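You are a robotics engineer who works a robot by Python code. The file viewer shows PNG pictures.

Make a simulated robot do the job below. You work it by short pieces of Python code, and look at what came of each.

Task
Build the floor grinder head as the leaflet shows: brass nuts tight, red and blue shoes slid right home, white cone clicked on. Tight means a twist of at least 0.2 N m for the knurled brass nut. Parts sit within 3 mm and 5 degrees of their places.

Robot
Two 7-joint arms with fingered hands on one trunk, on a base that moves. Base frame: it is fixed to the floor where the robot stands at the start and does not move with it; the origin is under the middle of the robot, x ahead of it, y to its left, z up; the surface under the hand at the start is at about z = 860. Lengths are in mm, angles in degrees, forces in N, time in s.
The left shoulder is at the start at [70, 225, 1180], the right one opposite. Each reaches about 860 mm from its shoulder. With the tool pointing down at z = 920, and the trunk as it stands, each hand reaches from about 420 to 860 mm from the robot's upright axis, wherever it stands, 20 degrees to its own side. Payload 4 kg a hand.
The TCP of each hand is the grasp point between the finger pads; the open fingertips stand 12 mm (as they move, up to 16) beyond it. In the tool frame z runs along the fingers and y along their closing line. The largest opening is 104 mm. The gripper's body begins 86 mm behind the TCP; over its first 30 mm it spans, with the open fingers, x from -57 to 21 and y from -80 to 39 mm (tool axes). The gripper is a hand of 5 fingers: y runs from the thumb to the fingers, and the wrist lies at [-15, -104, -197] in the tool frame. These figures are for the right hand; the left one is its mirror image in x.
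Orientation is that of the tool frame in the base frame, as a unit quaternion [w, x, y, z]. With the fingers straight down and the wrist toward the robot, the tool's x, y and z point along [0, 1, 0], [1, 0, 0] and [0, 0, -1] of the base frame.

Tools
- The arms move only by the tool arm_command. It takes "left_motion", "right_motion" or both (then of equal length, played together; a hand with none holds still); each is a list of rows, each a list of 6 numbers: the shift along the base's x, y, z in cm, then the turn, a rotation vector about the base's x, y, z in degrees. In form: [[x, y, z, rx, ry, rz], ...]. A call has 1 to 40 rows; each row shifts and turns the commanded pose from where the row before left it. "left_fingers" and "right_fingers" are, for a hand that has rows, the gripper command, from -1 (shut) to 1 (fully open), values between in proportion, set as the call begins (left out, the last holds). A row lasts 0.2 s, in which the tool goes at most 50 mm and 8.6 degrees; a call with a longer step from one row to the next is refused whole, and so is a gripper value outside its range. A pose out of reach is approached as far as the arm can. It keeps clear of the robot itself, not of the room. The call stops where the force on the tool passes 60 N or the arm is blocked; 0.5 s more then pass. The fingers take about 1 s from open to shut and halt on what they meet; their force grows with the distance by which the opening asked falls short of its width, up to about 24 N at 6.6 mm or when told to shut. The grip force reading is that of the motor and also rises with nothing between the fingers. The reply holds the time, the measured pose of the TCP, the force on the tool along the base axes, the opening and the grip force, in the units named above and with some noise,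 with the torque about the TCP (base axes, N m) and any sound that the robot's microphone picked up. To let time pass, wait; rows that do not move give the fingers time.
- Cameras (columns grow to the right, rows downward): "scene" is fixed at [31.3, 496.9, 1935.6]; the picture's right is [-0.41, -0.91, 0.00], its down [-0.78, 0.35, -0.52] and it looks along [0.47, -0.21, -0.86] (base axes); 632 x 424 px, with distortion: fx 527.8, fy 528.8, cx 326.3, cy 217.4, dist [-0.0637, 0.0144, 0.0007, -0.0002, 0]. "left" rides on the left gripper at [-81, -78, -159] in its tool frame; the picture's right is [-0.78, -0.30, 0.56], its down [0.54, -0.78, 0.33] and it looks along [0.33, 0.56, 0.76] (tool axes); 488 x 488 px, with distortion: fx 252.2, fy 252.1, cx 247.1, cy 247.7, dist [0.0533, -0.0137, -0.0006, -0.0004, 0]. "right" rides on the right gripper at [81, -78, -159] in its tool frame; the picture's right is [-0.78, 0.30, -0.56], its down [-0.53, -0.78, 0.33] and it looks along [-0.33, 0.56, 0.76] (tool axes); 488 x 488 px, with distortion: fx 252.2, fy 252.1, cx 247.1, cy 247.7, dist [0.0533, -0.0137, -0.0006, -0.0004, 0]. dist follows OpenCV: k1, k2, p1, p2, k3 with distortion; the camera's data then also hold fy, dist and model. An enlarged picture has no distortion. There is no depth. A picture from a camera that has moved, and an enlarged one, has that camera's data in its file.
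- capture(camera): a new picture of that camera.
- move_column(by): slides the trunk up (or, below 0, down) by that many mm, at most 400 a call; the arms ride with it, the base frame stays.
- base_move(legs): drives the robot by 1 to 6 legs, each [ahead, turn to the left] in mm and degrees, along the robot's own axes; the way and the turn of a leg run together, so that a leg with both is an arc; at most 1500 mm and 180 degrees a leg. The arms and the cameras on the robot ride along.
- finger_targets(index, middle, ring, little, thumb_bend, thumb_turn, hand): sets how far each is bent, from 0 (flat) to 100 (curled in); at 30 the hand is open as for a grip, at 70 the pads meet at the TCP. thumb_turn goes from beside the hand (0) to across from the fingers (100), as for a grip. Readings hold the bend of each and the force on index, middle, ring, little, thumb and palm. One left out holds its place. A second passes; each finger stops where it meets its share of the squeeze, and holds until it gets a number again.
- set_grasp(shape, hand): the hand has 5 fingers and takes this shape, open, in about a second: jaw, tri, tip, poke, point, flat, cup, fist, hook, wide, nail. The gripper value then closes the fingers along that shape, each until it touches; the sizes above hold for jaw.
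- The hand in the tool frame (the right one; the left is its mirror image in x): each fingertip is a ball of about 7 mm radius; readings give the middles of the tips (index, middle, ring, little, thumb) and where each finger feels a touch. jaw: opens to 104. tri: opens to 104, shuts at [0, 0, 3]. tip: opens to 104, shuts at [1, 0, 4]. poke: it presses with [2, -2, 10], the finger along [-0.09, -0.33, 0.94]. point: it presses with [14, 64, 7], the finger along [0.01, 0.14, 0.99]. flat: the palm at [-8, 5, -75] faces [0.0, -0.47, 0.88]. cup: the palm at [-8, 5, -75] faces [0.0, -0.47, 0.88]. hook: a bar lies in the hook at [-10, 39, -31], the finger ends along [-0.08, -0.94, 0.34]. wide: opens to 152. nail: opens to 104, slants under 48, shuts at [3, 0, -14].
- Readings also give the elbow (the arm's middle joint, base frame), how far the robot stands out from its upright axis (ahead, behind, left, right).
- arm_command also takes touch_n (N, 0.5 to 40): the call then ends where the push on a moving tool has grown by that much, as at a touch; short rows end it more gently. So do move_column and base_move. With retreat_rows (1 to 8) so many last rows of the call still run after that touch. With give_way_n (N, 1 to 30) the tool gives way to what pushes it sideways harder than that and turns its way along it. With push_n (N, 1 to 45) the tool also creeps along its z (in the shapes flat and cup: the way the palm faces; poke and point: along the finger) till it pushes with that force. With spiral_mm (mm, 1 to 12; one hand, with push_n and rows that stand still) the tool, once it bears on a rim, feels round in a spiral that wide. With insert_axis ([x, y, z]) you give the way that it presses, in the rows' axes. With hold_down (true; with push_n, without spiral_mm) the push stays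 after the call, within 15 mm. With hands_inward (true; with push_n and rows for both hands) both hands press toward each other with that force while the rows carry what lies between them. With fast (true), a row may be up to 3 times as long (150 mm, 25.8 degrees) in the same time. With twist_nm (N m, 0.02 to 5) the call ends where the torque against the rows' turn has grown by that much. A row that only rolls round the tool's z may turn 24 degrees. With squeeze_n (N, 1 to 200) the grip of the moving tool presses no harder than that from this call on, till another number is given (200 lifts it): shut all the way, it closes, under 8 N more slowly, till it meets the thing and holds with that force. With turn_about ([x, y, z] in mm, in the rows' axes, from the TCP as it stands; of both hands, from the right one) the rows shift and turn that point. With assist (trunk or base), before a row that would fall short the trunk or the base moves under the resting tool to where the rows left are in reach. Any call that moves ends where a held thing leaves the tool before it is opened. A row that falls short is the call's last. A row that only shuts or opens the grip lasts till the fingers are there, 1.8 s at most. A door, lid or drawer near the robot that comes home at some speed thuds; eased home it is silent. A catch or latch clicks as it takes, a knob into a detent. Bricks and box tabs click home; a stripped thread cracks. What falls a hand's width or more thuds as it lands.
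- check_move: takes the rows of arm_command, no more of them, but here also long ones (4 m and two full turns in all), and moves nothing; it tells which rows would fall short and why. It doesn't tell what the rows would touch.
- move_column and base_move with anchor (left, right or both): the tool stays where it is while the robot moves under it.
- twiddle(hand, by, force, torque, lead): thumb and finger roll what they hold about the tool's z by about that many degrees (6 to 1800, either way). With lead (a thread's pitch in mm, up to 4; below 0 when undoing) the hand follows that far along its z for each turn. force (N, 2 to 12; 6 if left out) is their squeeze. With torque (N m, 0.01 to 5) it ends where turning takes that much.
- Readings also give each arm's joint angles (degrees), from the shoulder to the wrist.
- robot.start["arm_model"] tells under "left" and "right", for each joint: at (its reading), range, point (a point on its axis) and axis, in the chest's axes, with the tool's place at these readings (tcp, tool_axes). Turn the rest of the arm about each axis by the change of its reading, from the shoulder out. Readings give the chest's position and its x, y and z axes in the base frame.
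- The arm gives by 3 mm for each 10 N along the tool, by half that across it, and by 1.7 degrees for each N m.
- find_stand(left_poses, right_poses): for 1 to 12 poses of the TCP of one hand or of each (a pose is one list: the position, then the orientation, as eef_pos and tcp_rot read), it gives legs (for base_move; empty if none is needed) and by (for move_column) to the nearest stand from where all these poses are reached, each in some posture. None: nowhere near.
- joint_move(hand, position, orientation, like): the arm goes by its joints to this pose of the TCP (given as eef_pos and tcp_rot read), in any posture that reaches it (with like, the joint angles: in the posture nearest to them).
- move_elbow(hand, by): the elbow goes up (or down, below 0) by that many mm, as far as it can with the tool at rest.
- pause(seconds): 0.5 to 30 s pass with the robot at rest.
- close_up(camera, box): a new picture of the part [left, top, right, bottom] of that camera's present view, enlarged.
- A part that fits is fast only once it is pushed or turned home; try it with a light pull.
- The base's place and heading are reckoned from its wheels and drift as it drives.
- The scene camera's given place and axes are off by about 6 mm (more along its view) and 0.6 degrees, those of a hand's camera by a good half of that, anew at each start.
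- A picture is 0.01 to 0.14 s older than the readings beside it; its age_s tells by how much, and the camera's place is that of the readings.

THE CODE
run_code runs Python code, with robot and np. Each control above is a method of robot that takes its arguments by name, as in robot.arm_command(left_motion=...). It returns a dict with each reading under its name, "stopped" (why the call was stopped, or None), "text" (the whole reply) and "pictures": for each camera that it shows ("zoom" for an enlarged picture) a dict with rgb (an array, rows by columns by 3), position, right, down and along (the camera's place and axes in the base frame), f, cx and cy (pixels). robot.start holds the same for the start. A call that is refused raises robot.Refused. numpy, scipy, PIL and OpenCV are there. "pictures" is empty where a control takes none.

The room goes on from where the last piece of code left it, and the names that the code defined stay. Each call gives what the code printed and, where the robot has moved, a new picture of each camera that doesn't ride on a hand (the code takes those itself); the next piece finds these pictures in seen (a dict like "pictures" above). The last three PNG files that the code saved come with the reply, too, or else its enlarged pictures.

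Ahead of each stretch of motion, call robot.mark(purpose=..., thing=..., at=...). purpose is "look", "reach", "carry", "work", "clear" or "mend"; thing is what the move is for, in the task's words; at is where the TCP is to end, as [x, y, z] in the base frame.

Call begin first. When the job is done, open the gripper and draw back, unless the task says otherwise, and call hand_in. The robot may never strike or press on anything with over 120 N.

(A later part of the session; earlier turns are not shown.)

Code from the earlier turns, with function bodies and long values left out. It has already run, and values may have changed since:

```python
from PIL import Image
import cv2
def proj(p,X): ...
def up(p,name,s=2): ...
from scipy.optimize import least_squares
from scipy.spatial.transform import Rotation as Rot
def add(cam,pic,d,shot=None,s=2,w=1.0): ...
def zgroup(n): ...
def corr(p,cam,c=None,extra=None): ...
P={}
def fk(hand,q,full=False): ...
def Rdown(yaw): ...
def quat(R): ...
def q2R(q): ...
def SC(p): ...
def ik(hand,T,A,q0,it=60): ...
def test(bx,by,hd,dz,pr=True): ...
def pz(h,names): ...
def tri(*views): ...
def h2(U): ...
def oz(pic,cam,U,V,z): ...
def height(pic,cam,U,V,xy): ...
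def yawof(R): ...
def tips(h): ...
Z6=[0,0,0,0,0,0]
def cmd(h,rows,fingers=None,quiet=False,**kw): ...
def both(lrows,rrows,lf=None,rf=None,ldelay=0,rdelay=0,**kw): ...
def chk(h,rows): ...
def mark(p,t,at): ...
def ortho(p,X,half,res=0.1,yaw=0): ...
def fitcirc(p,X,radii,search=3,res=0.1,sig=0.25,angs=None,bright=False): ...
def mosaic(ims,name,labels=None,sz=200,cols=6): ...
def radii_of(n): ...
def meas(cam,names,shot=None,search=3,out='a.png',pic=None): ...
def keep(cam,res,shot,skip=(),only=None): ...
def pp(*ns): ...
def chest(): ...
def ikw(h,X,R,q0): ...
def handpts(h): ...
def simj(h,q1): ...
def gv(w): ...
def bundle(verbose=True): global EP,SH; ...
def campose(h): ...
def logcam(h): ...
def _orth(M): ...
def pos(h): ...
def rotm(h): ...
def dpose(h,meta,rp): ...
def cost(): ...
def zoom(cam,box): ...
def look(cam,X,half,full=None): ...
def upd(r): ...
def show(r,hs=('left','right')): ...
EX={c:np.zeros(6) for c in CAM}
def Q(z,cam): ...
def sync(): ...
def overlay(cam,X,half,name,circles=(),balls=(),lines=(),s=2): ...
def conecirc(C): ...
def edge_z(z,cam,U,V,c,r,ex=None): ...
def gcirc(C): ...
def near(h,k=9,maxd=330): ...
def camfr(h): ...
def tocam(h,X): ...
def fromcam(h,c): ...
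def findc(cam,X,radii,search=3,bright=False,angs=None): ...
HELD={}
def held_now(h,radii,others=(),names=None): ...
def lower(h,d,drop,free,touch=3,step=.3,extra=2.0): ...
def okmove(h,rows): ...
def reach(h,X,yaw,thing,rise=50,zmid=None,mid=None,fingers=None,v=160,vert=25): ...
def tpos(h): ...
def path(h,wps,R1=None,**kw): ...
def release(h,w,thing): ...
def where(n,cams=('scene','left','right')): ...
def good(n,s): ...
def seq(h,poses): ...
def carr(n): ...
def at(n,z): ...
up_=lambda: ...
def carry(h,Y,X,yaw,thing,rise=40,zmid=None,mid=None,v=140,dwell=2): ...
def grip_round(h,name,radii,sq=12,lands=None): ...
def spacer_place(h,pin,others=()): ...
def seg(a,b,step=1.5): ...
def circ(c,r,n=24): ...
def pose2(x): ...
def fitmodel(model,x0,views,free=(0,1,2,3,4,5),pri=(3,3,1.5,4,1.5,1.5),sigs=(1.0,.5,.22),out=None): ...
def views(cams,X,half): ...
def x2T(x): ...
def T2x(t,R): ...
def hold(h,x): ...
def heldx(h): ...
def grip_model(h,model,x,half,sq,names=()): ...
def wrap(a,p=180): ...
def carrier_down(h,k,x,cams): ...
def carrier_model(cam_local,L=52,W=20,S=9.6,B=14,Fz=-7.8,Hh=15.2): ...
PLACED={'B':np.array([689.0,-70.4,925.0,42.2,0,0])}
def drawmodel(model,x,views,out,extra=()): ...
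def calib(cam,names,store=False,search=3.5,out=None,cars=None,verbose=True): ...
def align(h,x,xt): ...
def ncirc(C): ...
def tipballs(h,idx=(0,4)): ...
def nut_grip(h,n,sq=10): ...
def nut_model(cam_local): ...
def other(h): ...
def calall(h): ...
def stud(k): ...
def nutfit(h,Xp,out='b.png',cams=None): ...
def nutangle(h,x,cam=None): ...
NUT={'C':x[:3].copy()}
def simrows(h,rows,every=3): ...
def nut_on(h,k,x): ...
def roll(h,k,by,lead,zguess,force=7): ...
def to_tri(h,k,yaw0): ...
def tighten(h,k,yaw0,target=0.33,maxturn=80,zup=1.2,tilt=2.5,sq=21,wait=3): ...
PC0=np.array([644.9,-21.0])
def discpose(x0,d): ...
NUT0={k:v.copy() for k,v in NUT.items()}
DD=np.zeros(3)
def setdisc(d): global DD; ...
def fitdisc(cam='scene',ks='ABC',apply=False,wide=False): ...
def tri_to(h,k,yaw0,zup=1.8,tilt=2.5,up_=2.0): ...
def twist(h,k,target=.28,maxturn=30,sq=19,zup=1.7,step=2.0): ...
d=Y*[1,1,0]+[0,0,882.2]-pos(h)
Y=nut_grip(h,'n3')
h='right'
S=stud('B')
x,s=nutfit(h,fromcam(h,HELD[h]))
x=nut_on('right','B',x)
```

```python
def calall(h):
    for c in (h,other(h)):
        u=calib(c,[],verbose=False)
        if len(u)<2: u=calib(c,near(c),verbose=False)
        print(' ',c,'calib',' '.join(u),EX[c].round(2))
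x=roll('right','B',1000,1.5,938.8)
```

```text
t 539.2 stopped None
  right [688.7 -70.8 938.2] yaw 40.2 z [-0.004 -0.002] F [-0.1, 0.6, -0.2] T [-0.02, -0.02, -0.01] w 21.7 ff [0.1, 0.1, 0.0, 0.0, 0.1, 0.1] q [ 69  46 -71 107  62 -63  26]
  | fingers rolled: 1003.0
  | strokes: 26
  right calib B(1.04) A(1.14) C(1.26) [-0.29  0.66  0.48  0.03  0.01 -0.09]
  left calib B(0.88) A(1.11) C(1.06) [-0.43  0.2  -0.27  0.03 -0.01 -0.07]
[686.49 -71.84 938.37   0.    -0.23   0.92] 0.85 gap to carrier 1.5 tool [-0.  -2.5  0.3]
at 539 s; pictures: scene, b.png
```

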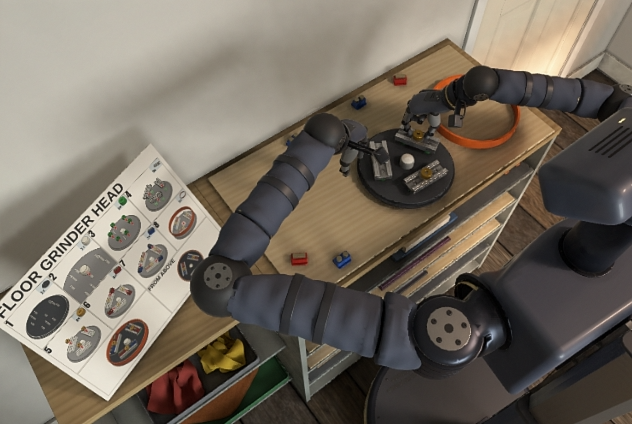

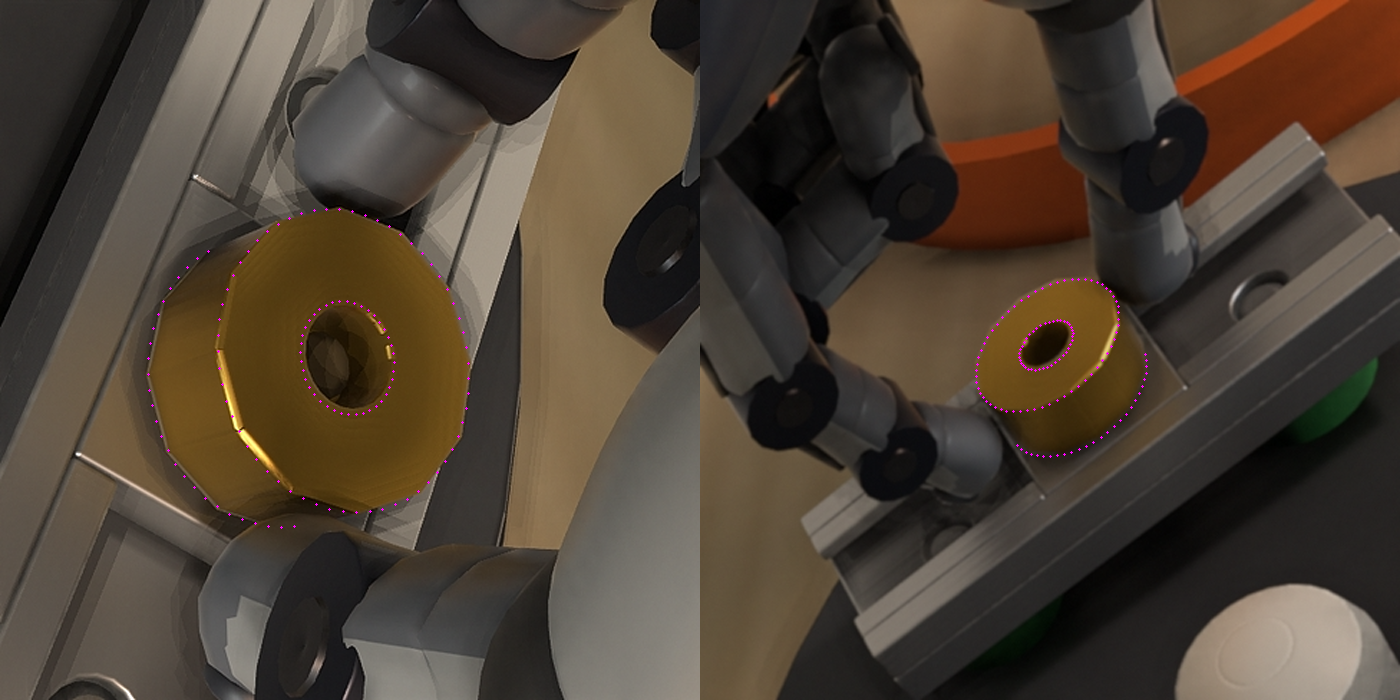

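```python
x=roll('right','B',330,0.6,937.2,force=8)
```

```text
t 562.0 stopped None
  right [689.1 -70.9 937.4] yaw 40.1 z [-0.005 -0.001] F [-0.2, -0.4, 0.3] T [-0.02, 0.03, -0.02] w 24.3 ff [0.0, 0.0, 0.0, 0.0, 0.0, 0.1] q [ 68  46 -71 107  61 -63  26]
  | left_mean force: [0.26, 0.14, 0.04]
  | right_mean force: [-1.41, -1.36, 0.24]
  | fingers rolled: 330.0
  | strokes: 10
  right calib B(1.08) A(1.14) C(1.23) [-0.64  0.69  0.56  0.    0.02 -0.01]
  left calib B(0.86) A(1.10) C(1.05) [-0.45  0.19 -0.26  0.01 -0.01 -0.06]
[686.72 -71.91 936.72   0.    -0.26   1.23] 0.85 gap to carrier -0.2 tool [-0.2 -2.4  1.2]
at 562 s; pictures: scene, b.png
```

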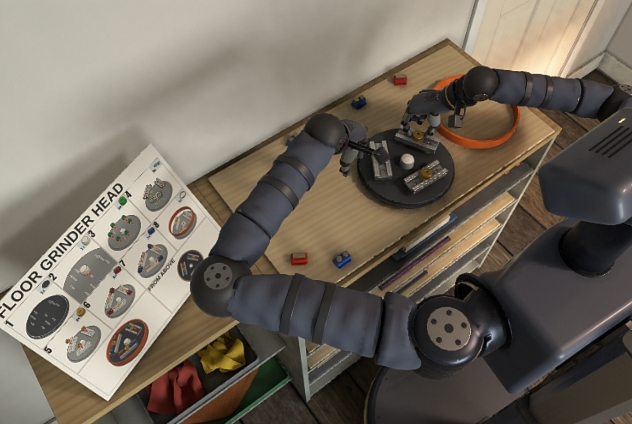

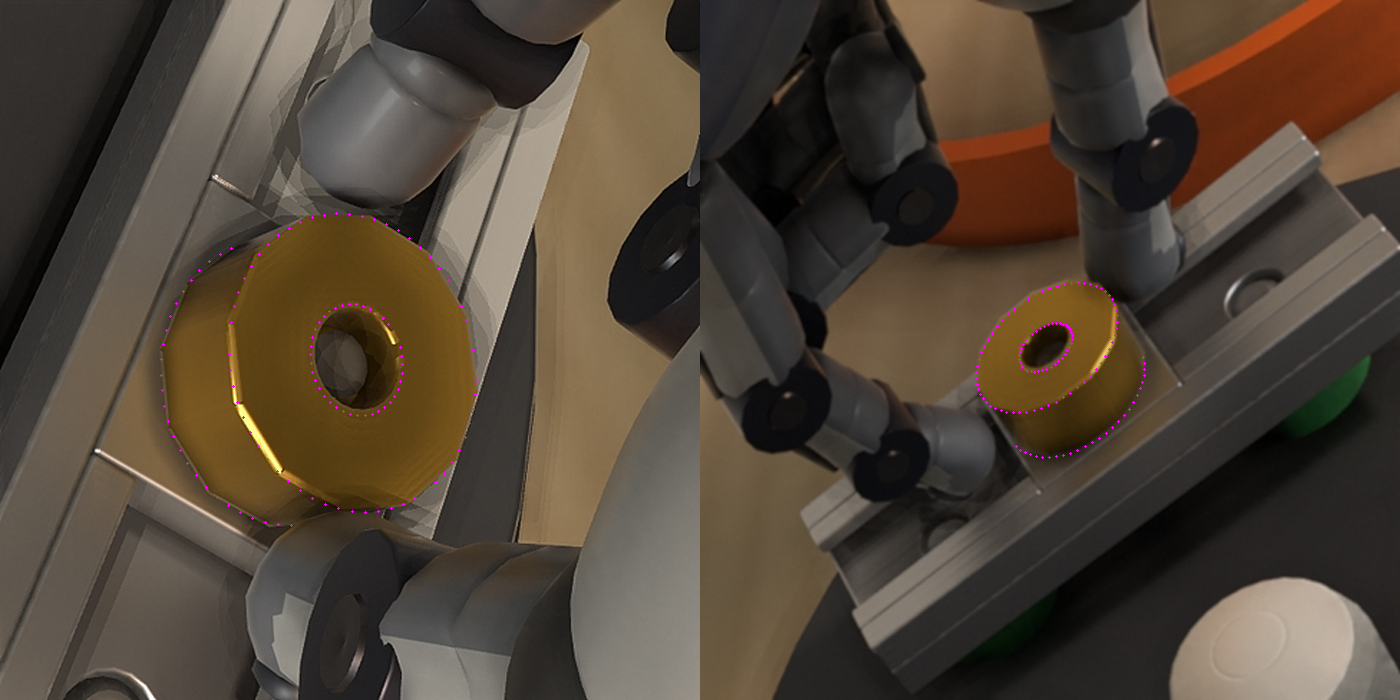

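```python
h='right'; NUT['B']=x[:3].copy()
c,s_=np.cos(np.radians(-DD[2])),np.sin(np.radians(-DD[2])); NUT0['B']=np.array([*(PC0+np.array([[c,-s_],[s_,c]])@(x[:2]-DD[:2]-PC0)),x[2]])
to_tri(h,'B',56)
N=NUT['B']; X=N+[0,0,2.2]
R=Rdown(56); R=Rot.from_rotvec(np.cross(R[:,1],[0,0,1])*2.5,degrees=True).as_matrix()@R
rows=path(h,[X],R,v=16,w=35)
r=cmd(h,[Z6]*3+rows+[Z6],gv(38)); calall(h); print('off',(X-tpos(h)).round(1))
overlay(h,N,40,'a.png',circles=ncirc(N),balls=tipballs(h)); overlay('left',N,40,'b.png',circles=ncirc(N))
```

```text
right calib B(1.17) A(1.08) C(1.49) [ 0.03 -0.37  0.17 -0.03  0.01 -0.04]
  left calib B(0.94) A(1.08) C(1.05) [-0.46  0.2  -0.27  0.02 -0.01 -0.05]
t 566.7 stopped None
  right [687.  -72.  937.9] yaw 55.8 z [0.022 0.036] F [-0.2, -0.1, -0.4] T [0.0, 0.0, -0.01] w 39.2 ff [0.0, 0.0, 0.0, 0.0, 0.0, 0.0] q [ 67  48 -70 104  75 -57   2]
  right calib B(0.94) A(1.03) C(1.34) [-1.18  0.52  0.9   0.    0.08 -0.04]
  left calib B(0.84) A(1.12) C(1.03) [-0.54  0.21 -0.22  0.   -0.01 -0.05]
off [ 1.1 -0.3  0.3]
at 567 s; pictures: scene, a.png, b.png
```

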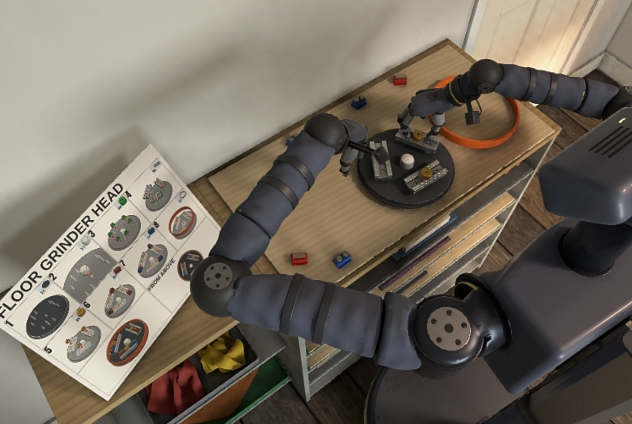

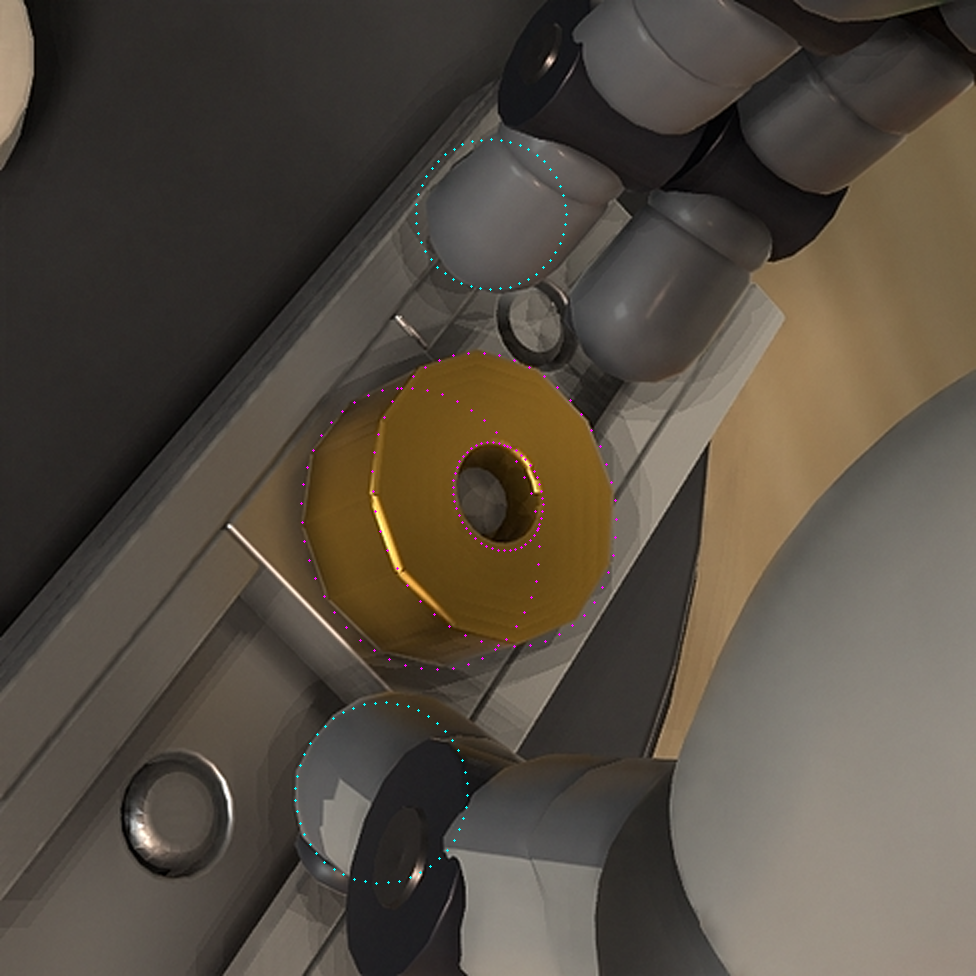

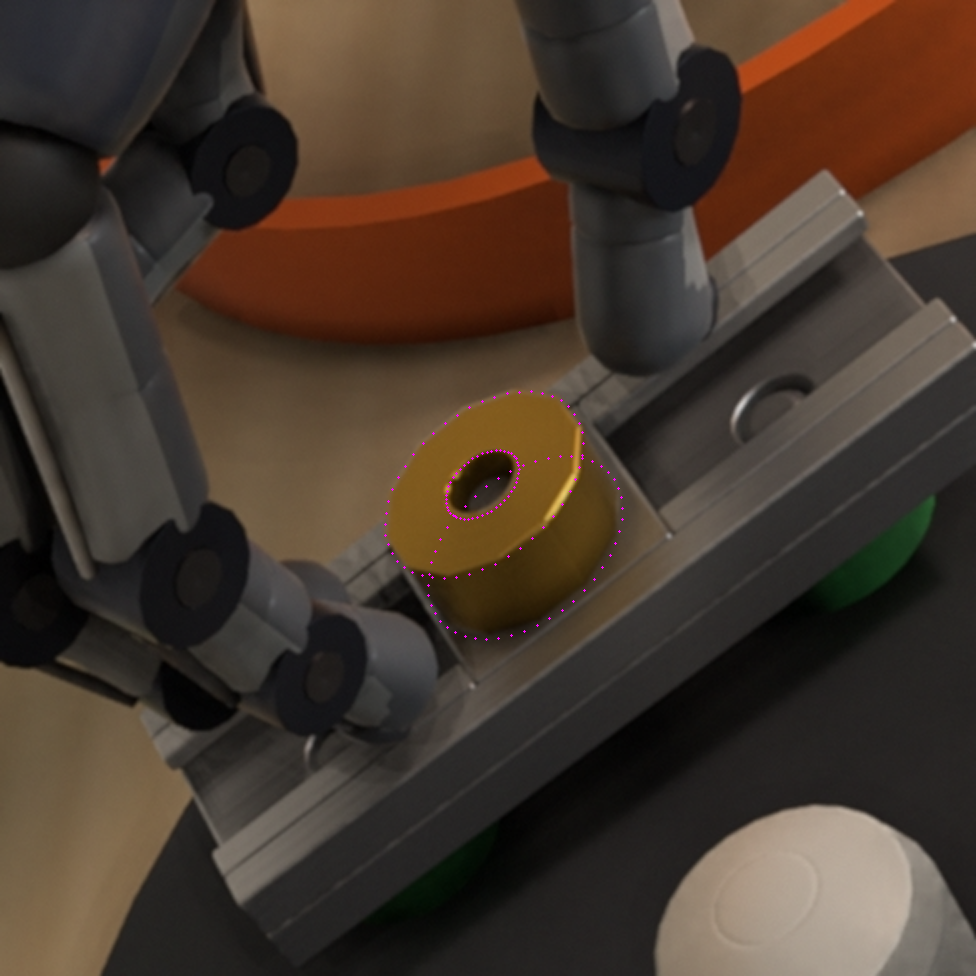

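```python
twist('right','B',target=.30,maxturn=66,sq=19,zup=1.9,step=2.2)
```

```text
t 569.0 stopped None
  right [687.5 -72.  937.8] yaw 55.8 z [0.02  0.036] F [1.5, 1.2, 0.2] T [-0.01, 0.01, 0.0] w 19.0 ff [6.9, 5.8, 0.0, 0.1, 10.3, 0.0] q [ 67  48 -70 104  75 -57   2]
  | left_mean force: [-0.1, 0.27, -0.11]
  | right_mean force: [0.68, 0.53, 0.15]
  | right_touch: [[7.0, 12.5, 3.5], [-4.5, 10.7, 3.3], -, -, [1.1, -12.0, 3.1]]
t 575.2 stopped stopped in row 24 (right hand): the torque grew by the amount asked; the commanded pose is now the measured one
  right [686.2 -72.6 938.1] yaw 7.1 z [0.04  0.013] F [-0.7, -1.5, 0.7] T [0.02, -0.01, 0.27] w 16.9 ff [12.1, 6.0, 0.1, 0.0, 19.7, 0.0] q [ 66  40 -70 114  39 -83  66]
  | right_touch: [[6.9, 11.1, 3.4], [-7.3, 9.3, 3.3], -, -, [1.9, -12.9, 2.1]]
  | stopped in row 24 (right hand): the torque grew by the amount asked; the commanded pose is now the measured one
  right calib B(1.03) A(1.15) C(0.98) [ 0.23  0.27  0.62 -0.01 -0.02  0.01]
  left calib B(0.84) A(1.11) C(1.05) [-0.53  0.25 -0.25  0.   -0.01 -0.04]
tool [0.4 0.2 2.1] nut angle 26 -> 22 Tz about the nut 0.270
at 575 s; pictures: scene, a.png, b.png
```

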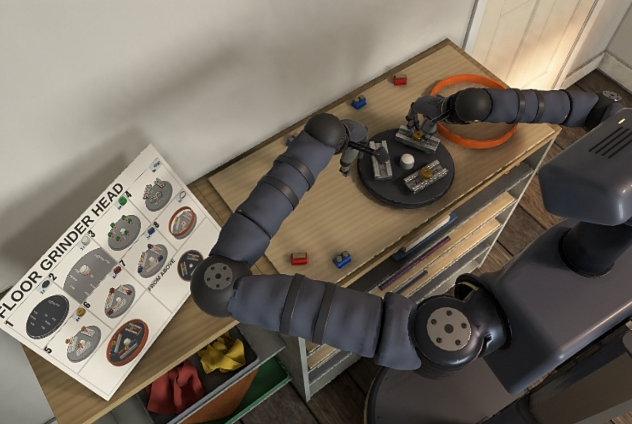

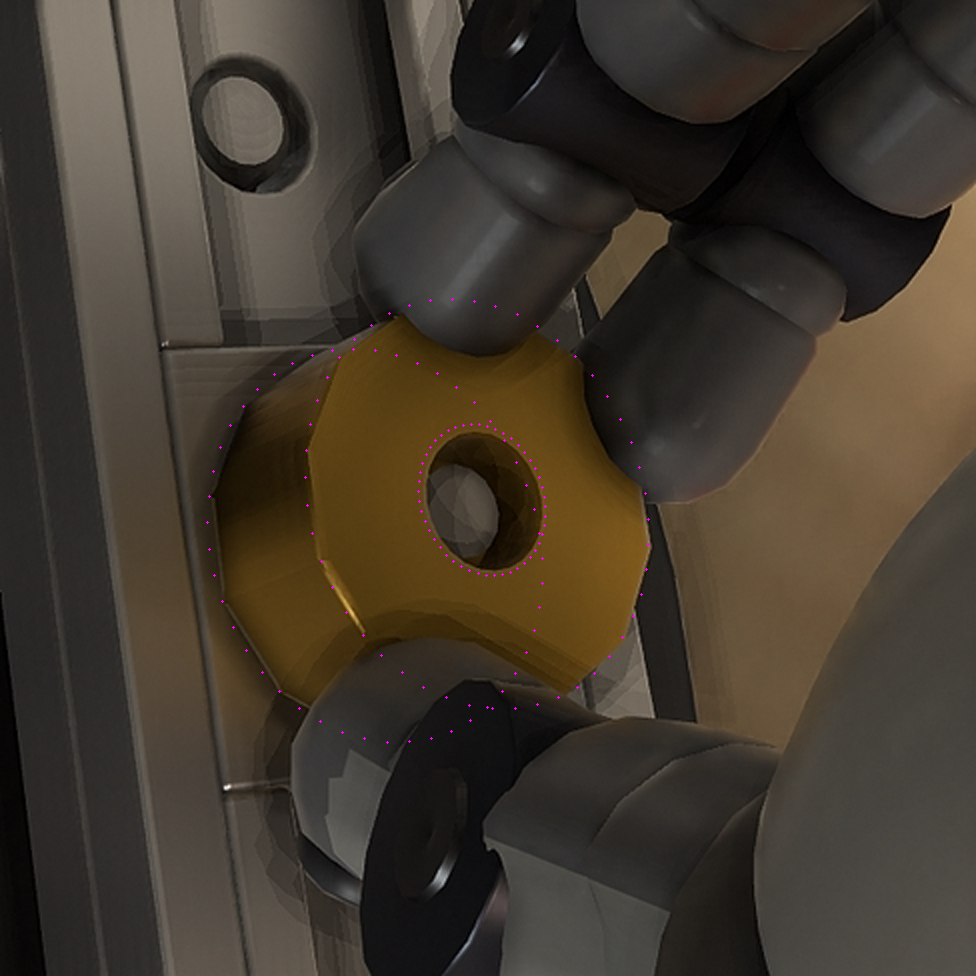

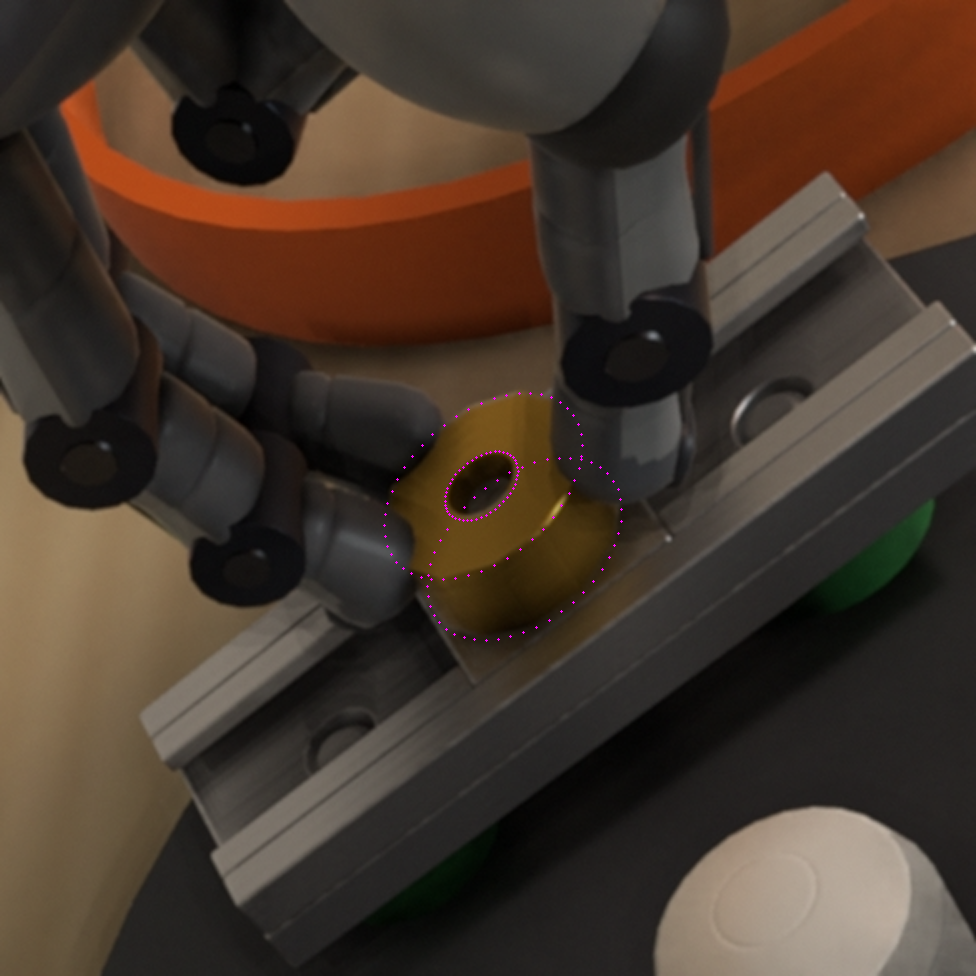

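```python
SH={}
for n in ('r1','r2','r3'): SH[n]=np.mean([P[n+k] for k in 'abcd'],0)
for n in ('b1','b2','b3'): SH[n]=np.mean([P[n+k] for k in 'ab'],0)
def tile(items,name,S=490):
    ims=[]
    for cam,X,half in items:
        z=look(cam,np.array(X,float),half)
        if z is None: print('no view',cam,X); continue
        im=z['rgb']; s=S/im.shape[0]; im=cv2.resize(im,None,fx=s,fy=s,interpolation=cv2.INTER_CUBIC); im=im[:S,max(0,(im.shape[1]-S)//2):][:,:S]
        im=(255*(im/255.)**.75).astype(np.uint8); ims.append(np.pad(im,((0,S-im.shape[0]),(0,S-im.shape[1]),(0,0))))
    while len(ims)%3: ims.append(np.zeros_like(ims[0]))
    Image.fromarray(np.vstack([np.hstack(ims[i:i+3]) for i in range(0,len(ims),3)])).save(name)
tile([(c,SH[n]-[0,0,12],26) for c in ('right','left') for n in ('r2','r3','b3')],'a.png')
tile([('scene',SH[n]-[0,0,12],26) for n in SH],'b.png')
def cend(k,s): return PLACED[k][:3]+pose2(PLACED[k])@[52*s,0,-5]
tile([('left',cend('A',-1),24),('left',cend('C',-1),24),('right',cend('A',1),24),('scene',cend('A',-1),24),('scene',cend('C',-1),24),('right',cend('B',-1),24)],'c.png')
```

```text
at 575 s; pictures: a.png, b.png, c.png
```

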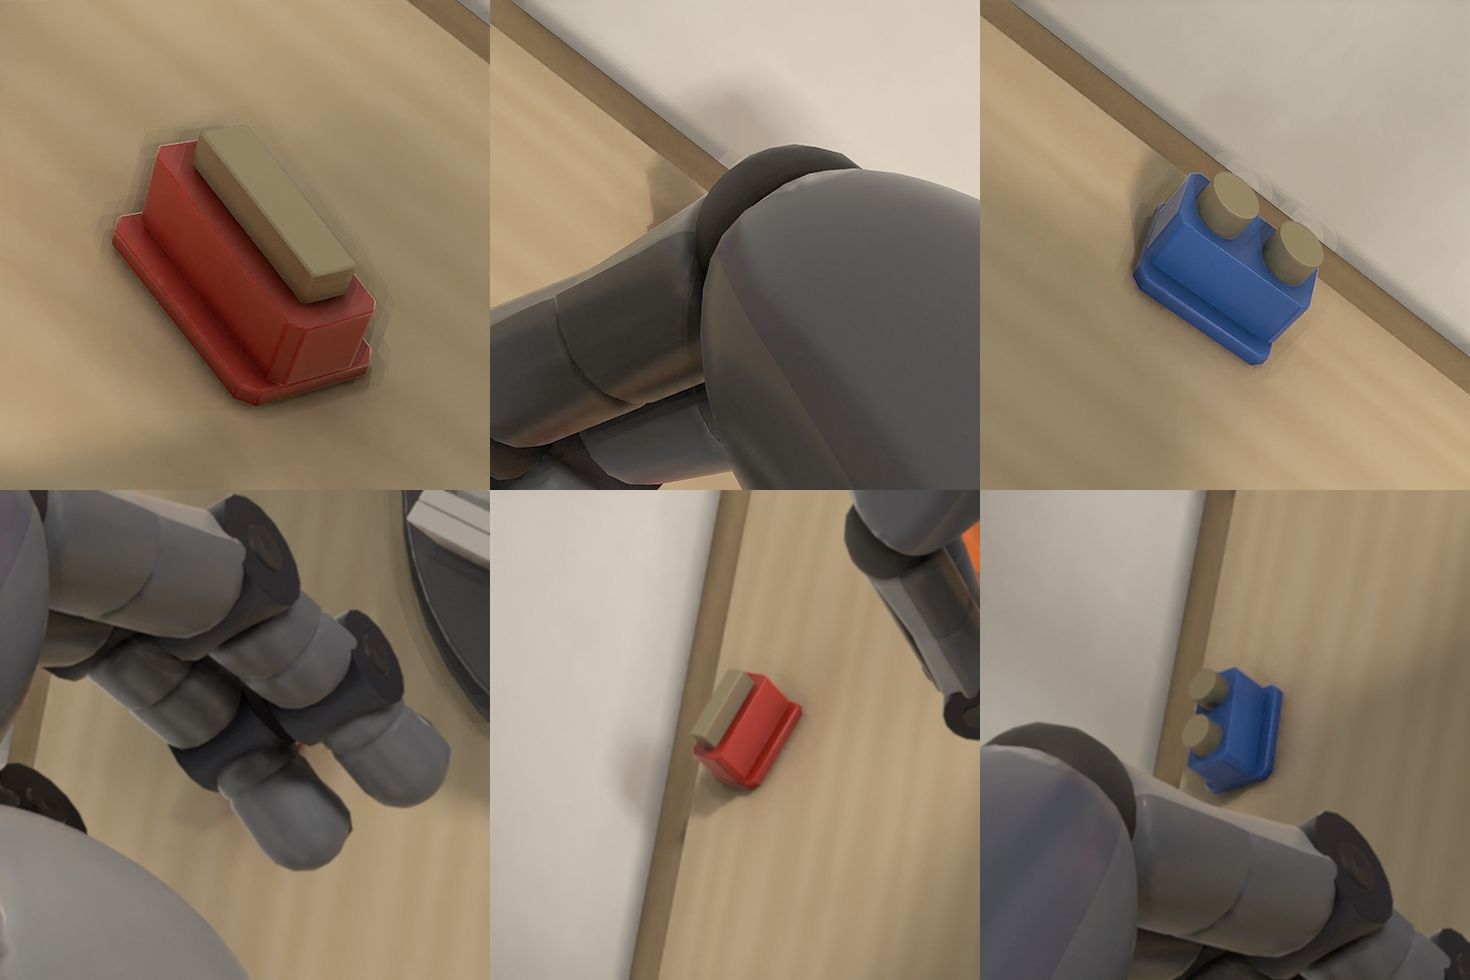

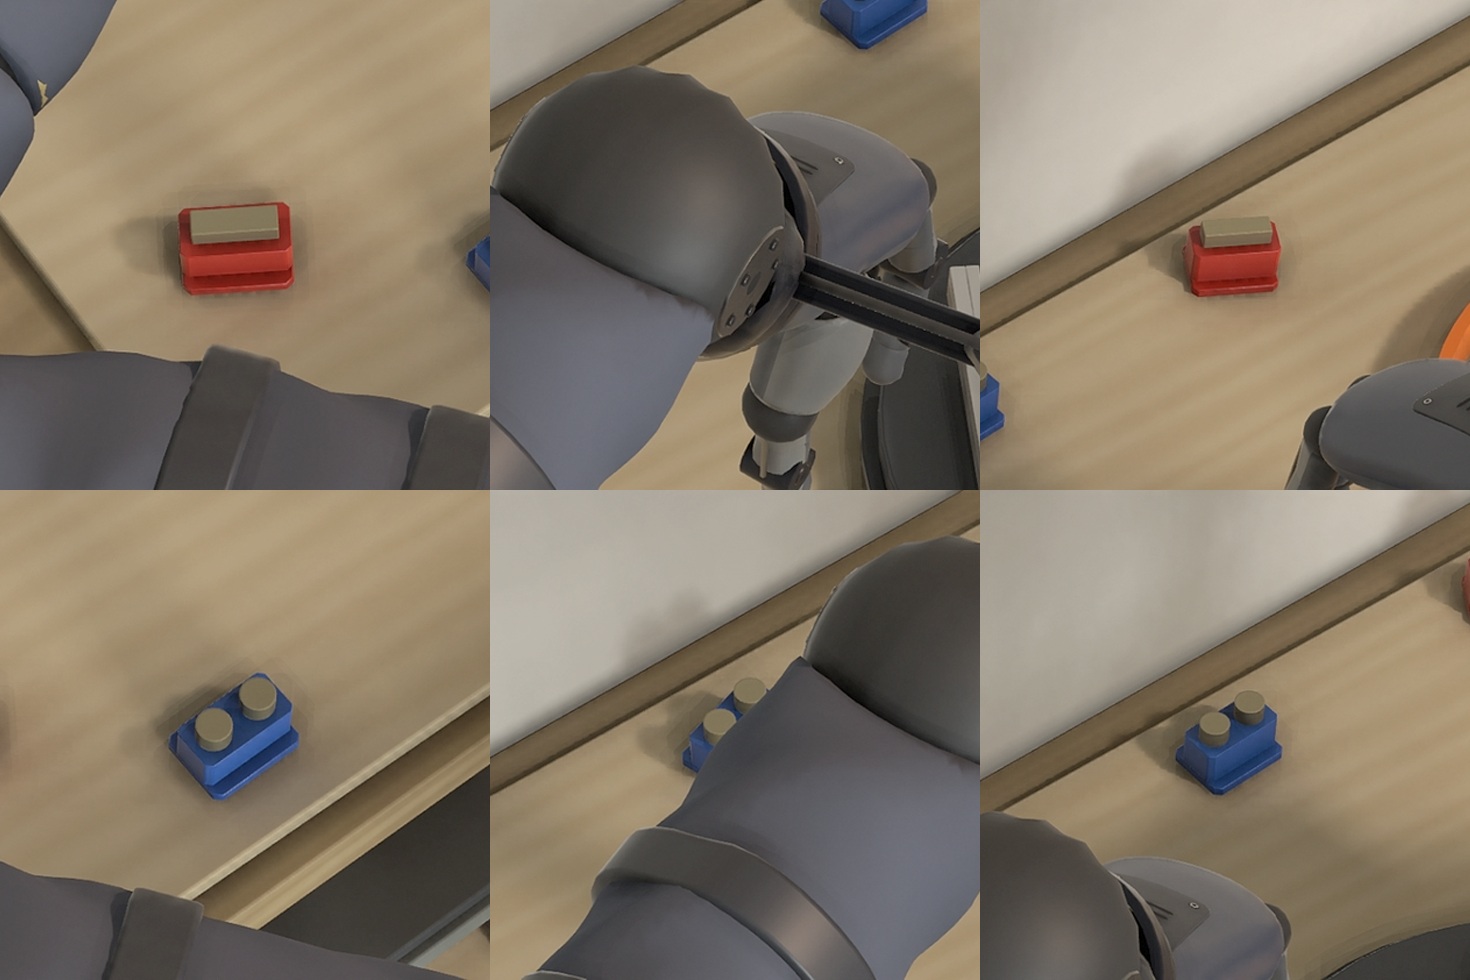

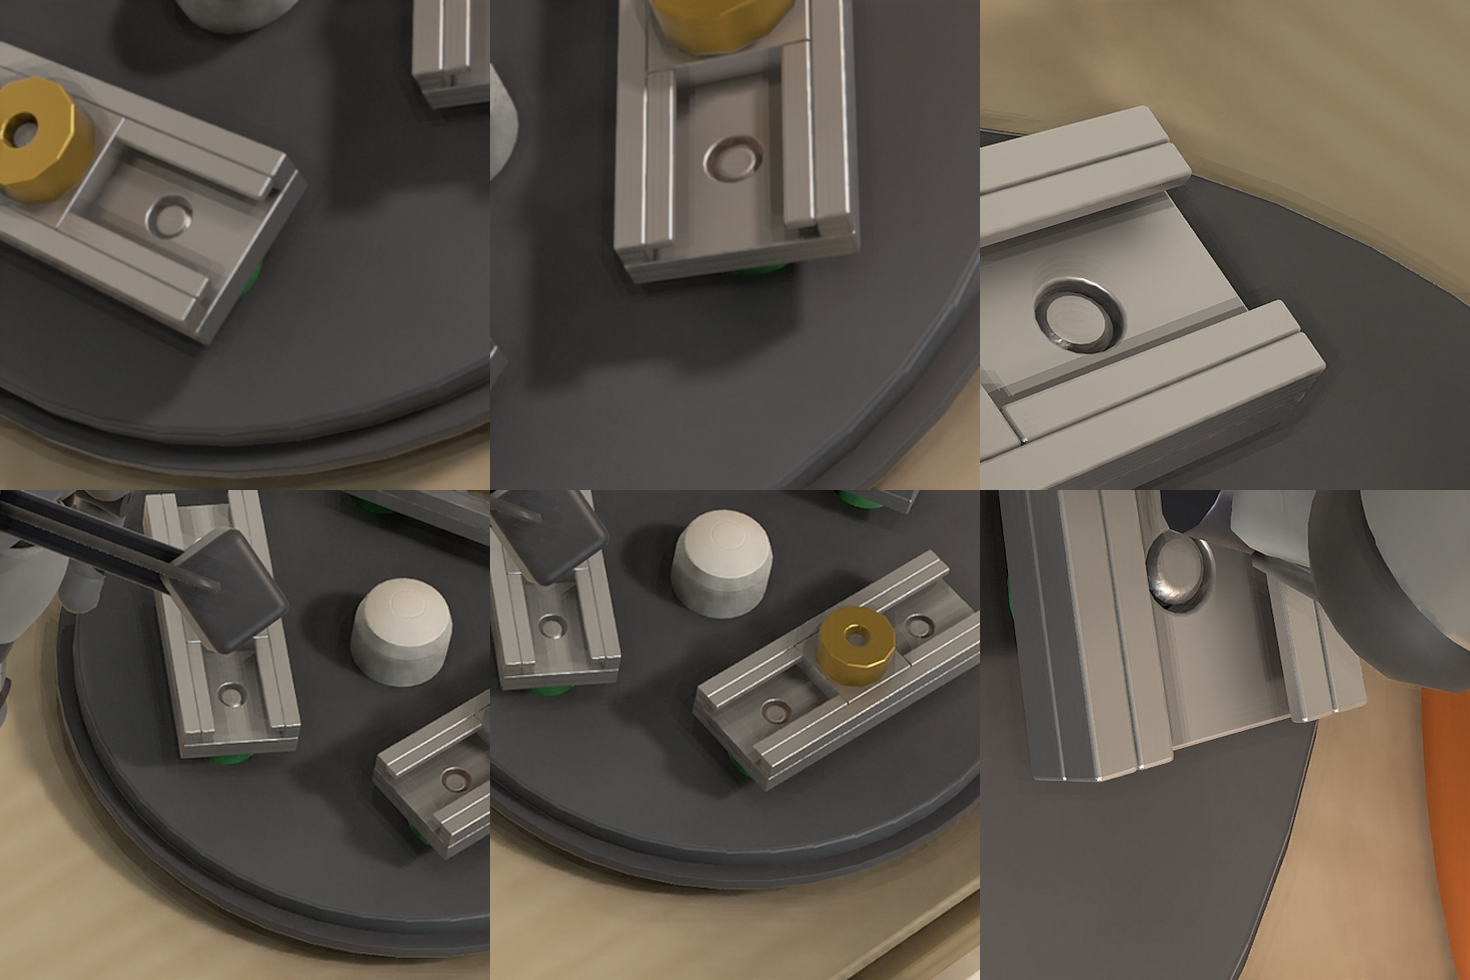

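```python
calall('right')
z1=look('right',SH['r2']-[0,0,12],22); q1=Q(z1,'right'); im=cv2.resize(z1['rgb'],None,fx=2.5,fy=2.5,interpolation=cv2.INTER_CUBIC); Image.fromarray((255*(im/255.)**.6).astype(np.uint8)).save('a.png')
z2=look('right',SH['b3']-[0,0,12],22); q2=Q(z2,'right'); im=cv2.resize(z2['rgb'],None,fx=2.5,fy=2.5,interpolation=cv2.INTER_CUBIC); Image.fromarray((255*(im/255.)**.6).astype(np.uint8)).save('b.png')
print(z1['rgb'].shape,z1['f'],q1['position'],q2['position'])
```

```text
right calib B(1.03) A(1.14) C(0.98) [ 0.23  0.27  0.62 -0.01 -0.02  0.01]
  left calib B(0.86) A(1.11) C(1.04) [-0.53  0.26 -0.24  0.   -0.01 -0.04]
(488, 488, 3) 1533.9 [ 593.48865294   -3.32323525 1089.97636772] [ 593.48865294   -3.32323525 1089.97636772]
at 575 s; pictures: a.png, b.png
```

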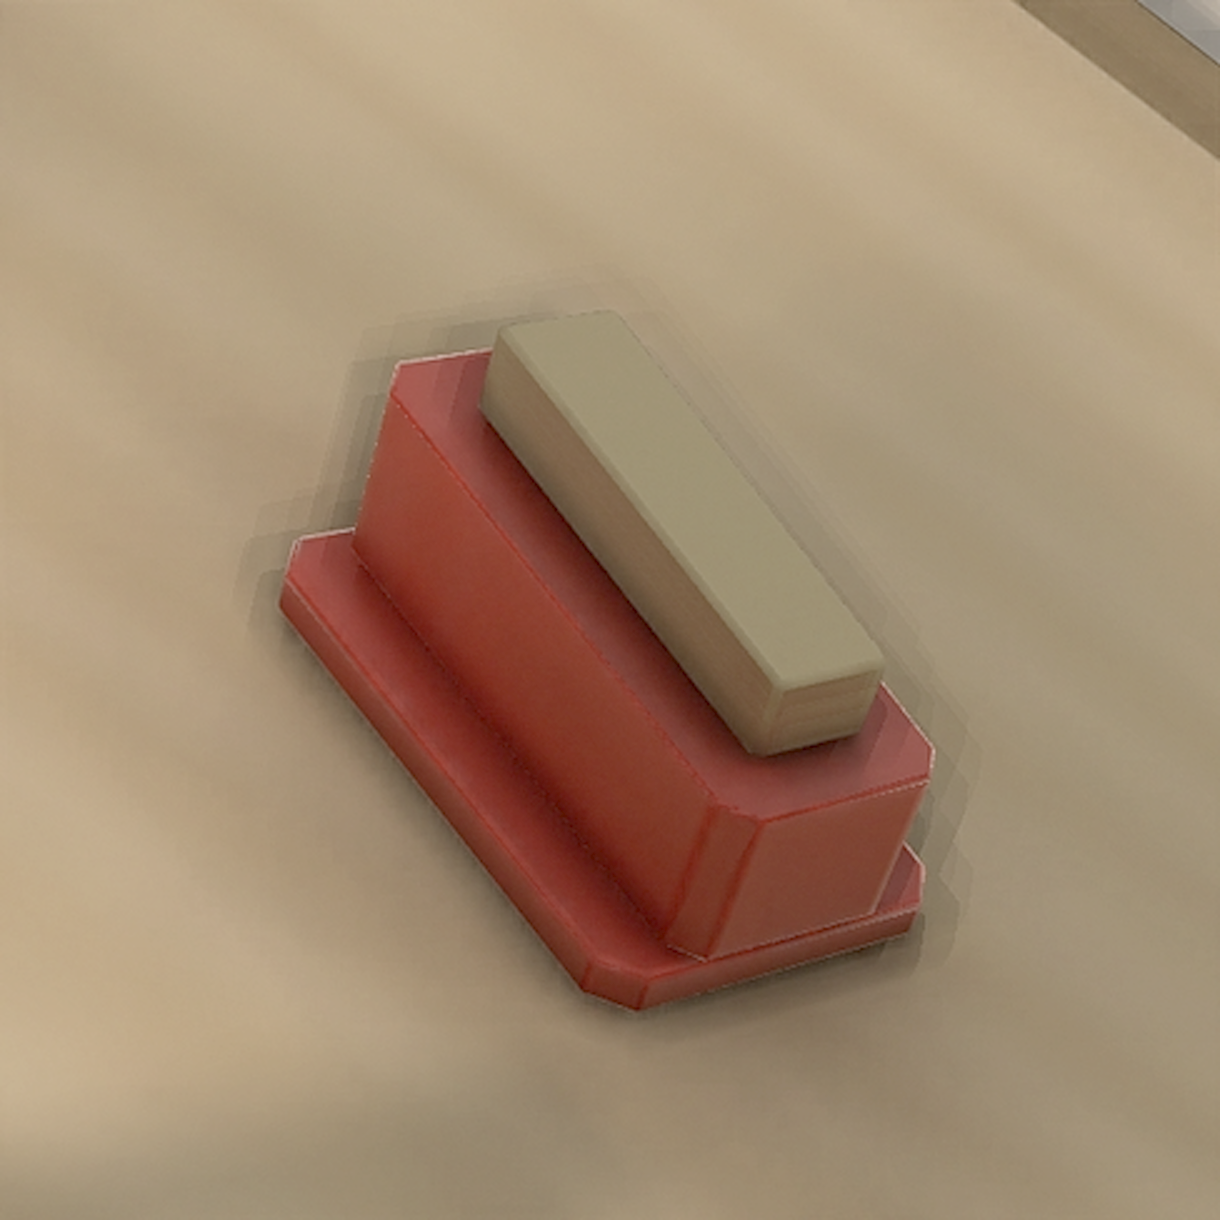

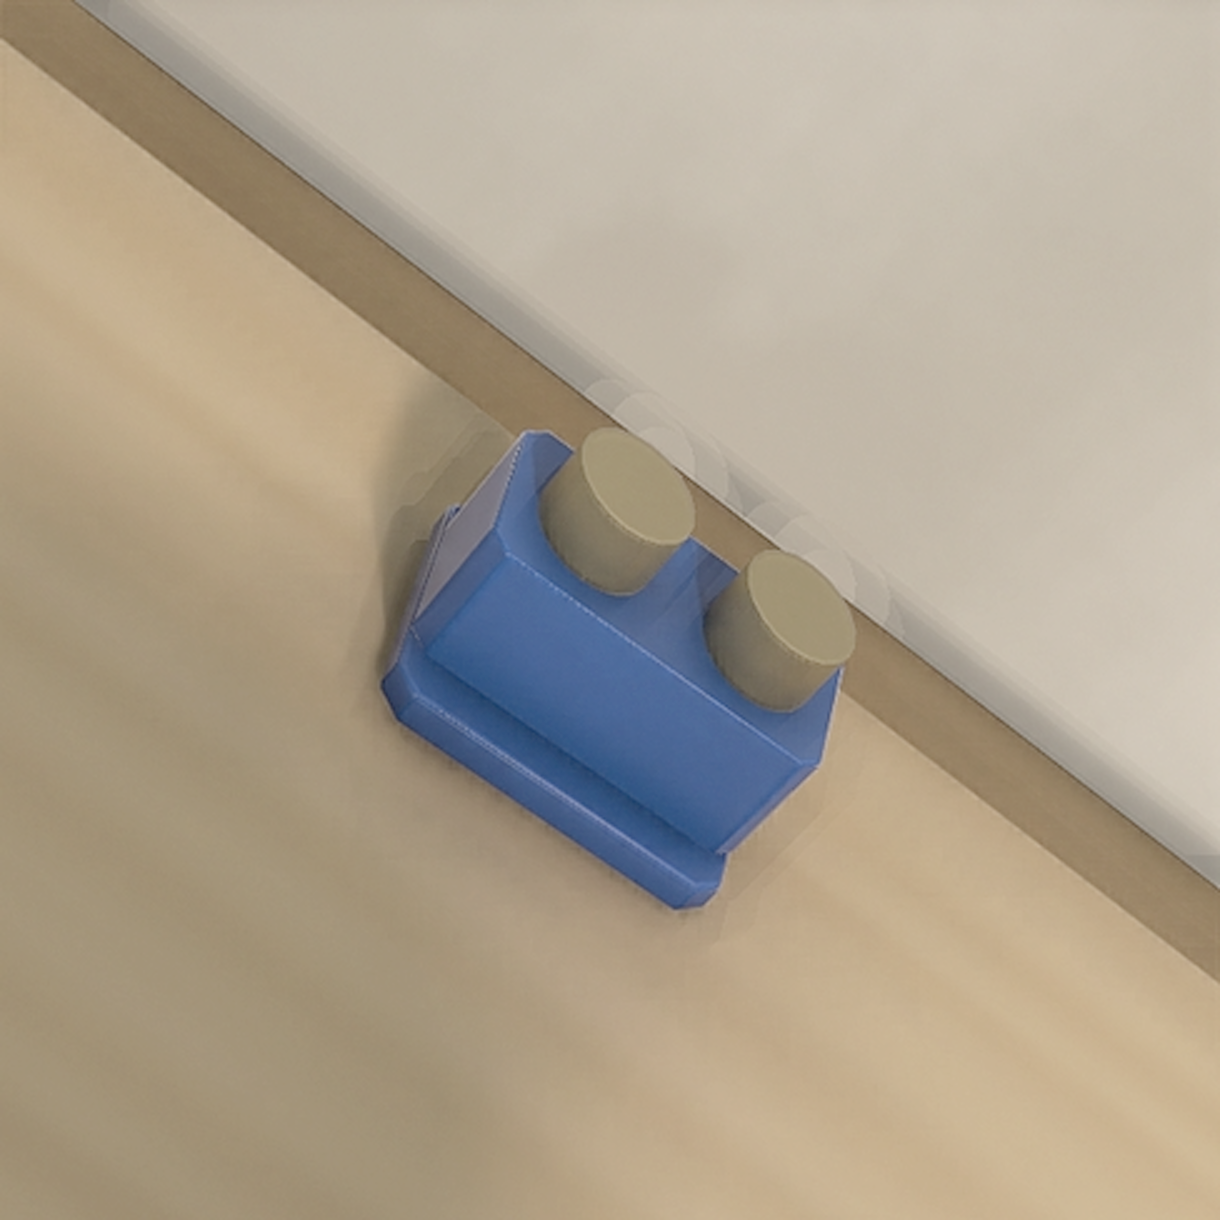

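```python
def shoepts(d):
    L,c,Wf,tf,Lb,cb,Wb,Hb,a,b,H=d
    return np.array([(-(L-c),Wf,0),(L-c,Wf,0),(L,Wf-c,0),(L,-(Wf-c),0),(-(L-c),Wf,tf),(-L,Wf-c,tf),(L-c,Wf,tf),(L,Wf-c,tf),(L,-(Wf-c),tf),(L-c,-Wf,tf),
     (-(Lb-cb),Wb,tf),(Lb-cb,Wb,tf),(Lb,Wb-cb,tf),(Lb,-(Wb-cb),tf),(-(Lb-cb),Wb,Hb),(-Lb,Wb-cb,Hb),(Lb-cb,Wb,Hb),(Lb,Wb-cb,Hb),(Lb,-(Wb-cb),Hb),(Lb-cb,-Wb,Hb),
     (-a,b,H),(-a,-b,H),(a,b,H),(a,-b,H),(-a,b,Hb),(a,b,Hb),(a,-b,Hb)],float)
uv=np.array([(280,606),(584,990),(638,1011),(909,933),(287,579),(297,540),(594,960),(646,980),(921,906),(923,872),(353,548),(667,944),(708,960),(872,913),(391,394),(399,362),(715,803),(762,821),(931,776),(933,748),(497,327),(617,308),(780,692),(886,664),(479,410),(757,757),(861,733)],float)
uv=(uv+.5)/2.5-.5
def res(p):
    M=shoepts(p[3:])*[1,-1,1]; R=Rot.from_euler('z',p[2],degrees=True).as_matrix()
    return (proj(q1,M@R.T+[p[0],p[1],869.5])-uv).ravel()
s=least_squares(res,[795,93,-107,18,2.5,14,3,17.5,2,9,19,14,4.3,25]); print(s.x.round(2),np.abs(s.fun).max(),s.fun.std())
print(dict(zip('L c Wf tf Lb cb Wb Hb a b H'.split(),s.x[3:].round(2))))
```

```text
[ 797.84   90.4  -105.3    17.95    2.4    13.93    3.13   17.93    1.87    8.84   17.39   13.89    4.33   24.09] 2.4522654250089033 0.9897194202640449
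{'L': np.float64(17.95), 'c': np.float64(2.4), 'Wf': np.float64(13.93), 'tf': np.float64(3.13), 'Lb': np.float64(17.93), 'cb': np.float64(1.87), 'Wb': np.float64(8.84), 'Hb': np.float64(17.39), 'a': np.float64(13.89), 'b': np.float64(4.33), 'H': np.float64(24.09)}
at 575 s; pictures: none, as the robot has not moved
```

```python
print((s.fun.reshape(-1,2)).round(1).tolist())
ZZ={}
def big(cam,X,half,name,crop=1.0,S=1200,g=.7):
    z=look(cam,X,half); q=Q(z,cam); u,v=proj(q,X)[0]; hp=half*q['f']/((X-q['position'])@q['along'])*crop
    sc=S/(2*hp); M=np.array([[sc,0,S/2-sc*u],[0,sc,S/2-sc*v]])
    im=cv2.warpAffine(z['rgb'],M,(S,S),flags=cv2.INTER_CUBIC); im=(255*(im/255.)**g).astype(np.uint8)
    Image.fromarray(im).save(name); ZZ[name]=(q,M); return q,M,im
big('left',cend('C',-1),26,'a.png'); big('left',cend('A',-1),26,'b.png'); big('scene',cend('A',-1),26,'c.png')
```

```text
[[-0.1, 0.7], [0.0, -0.1], [-0.3, -0.3], [-0.3, -0.6], [0.3, -2.3], [-0.1, -1.1], [0.4, -0.3], [1.0, 0.0], [0.1, -1.5], [1.3, -1.9], [-0.5, 2.5], [-1.2, 1.4], [-1.2, 1.5], [-1.0, 1.5], [1.0, -1.4], [0.5, 0.1], [1.4, -0.2], [-0.5, -0.4], [-0.4, 0.2], [0.4, 0.0], [0.8, 0.6], [-1.1, 1.5], [0.6, -1.5], [1.2, -0.2], [-0.9, -0.5], [-1.2, 1.5], [-0.4, 0.7]]
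at 575 s; pictures: a.png, b.png, c.png
```

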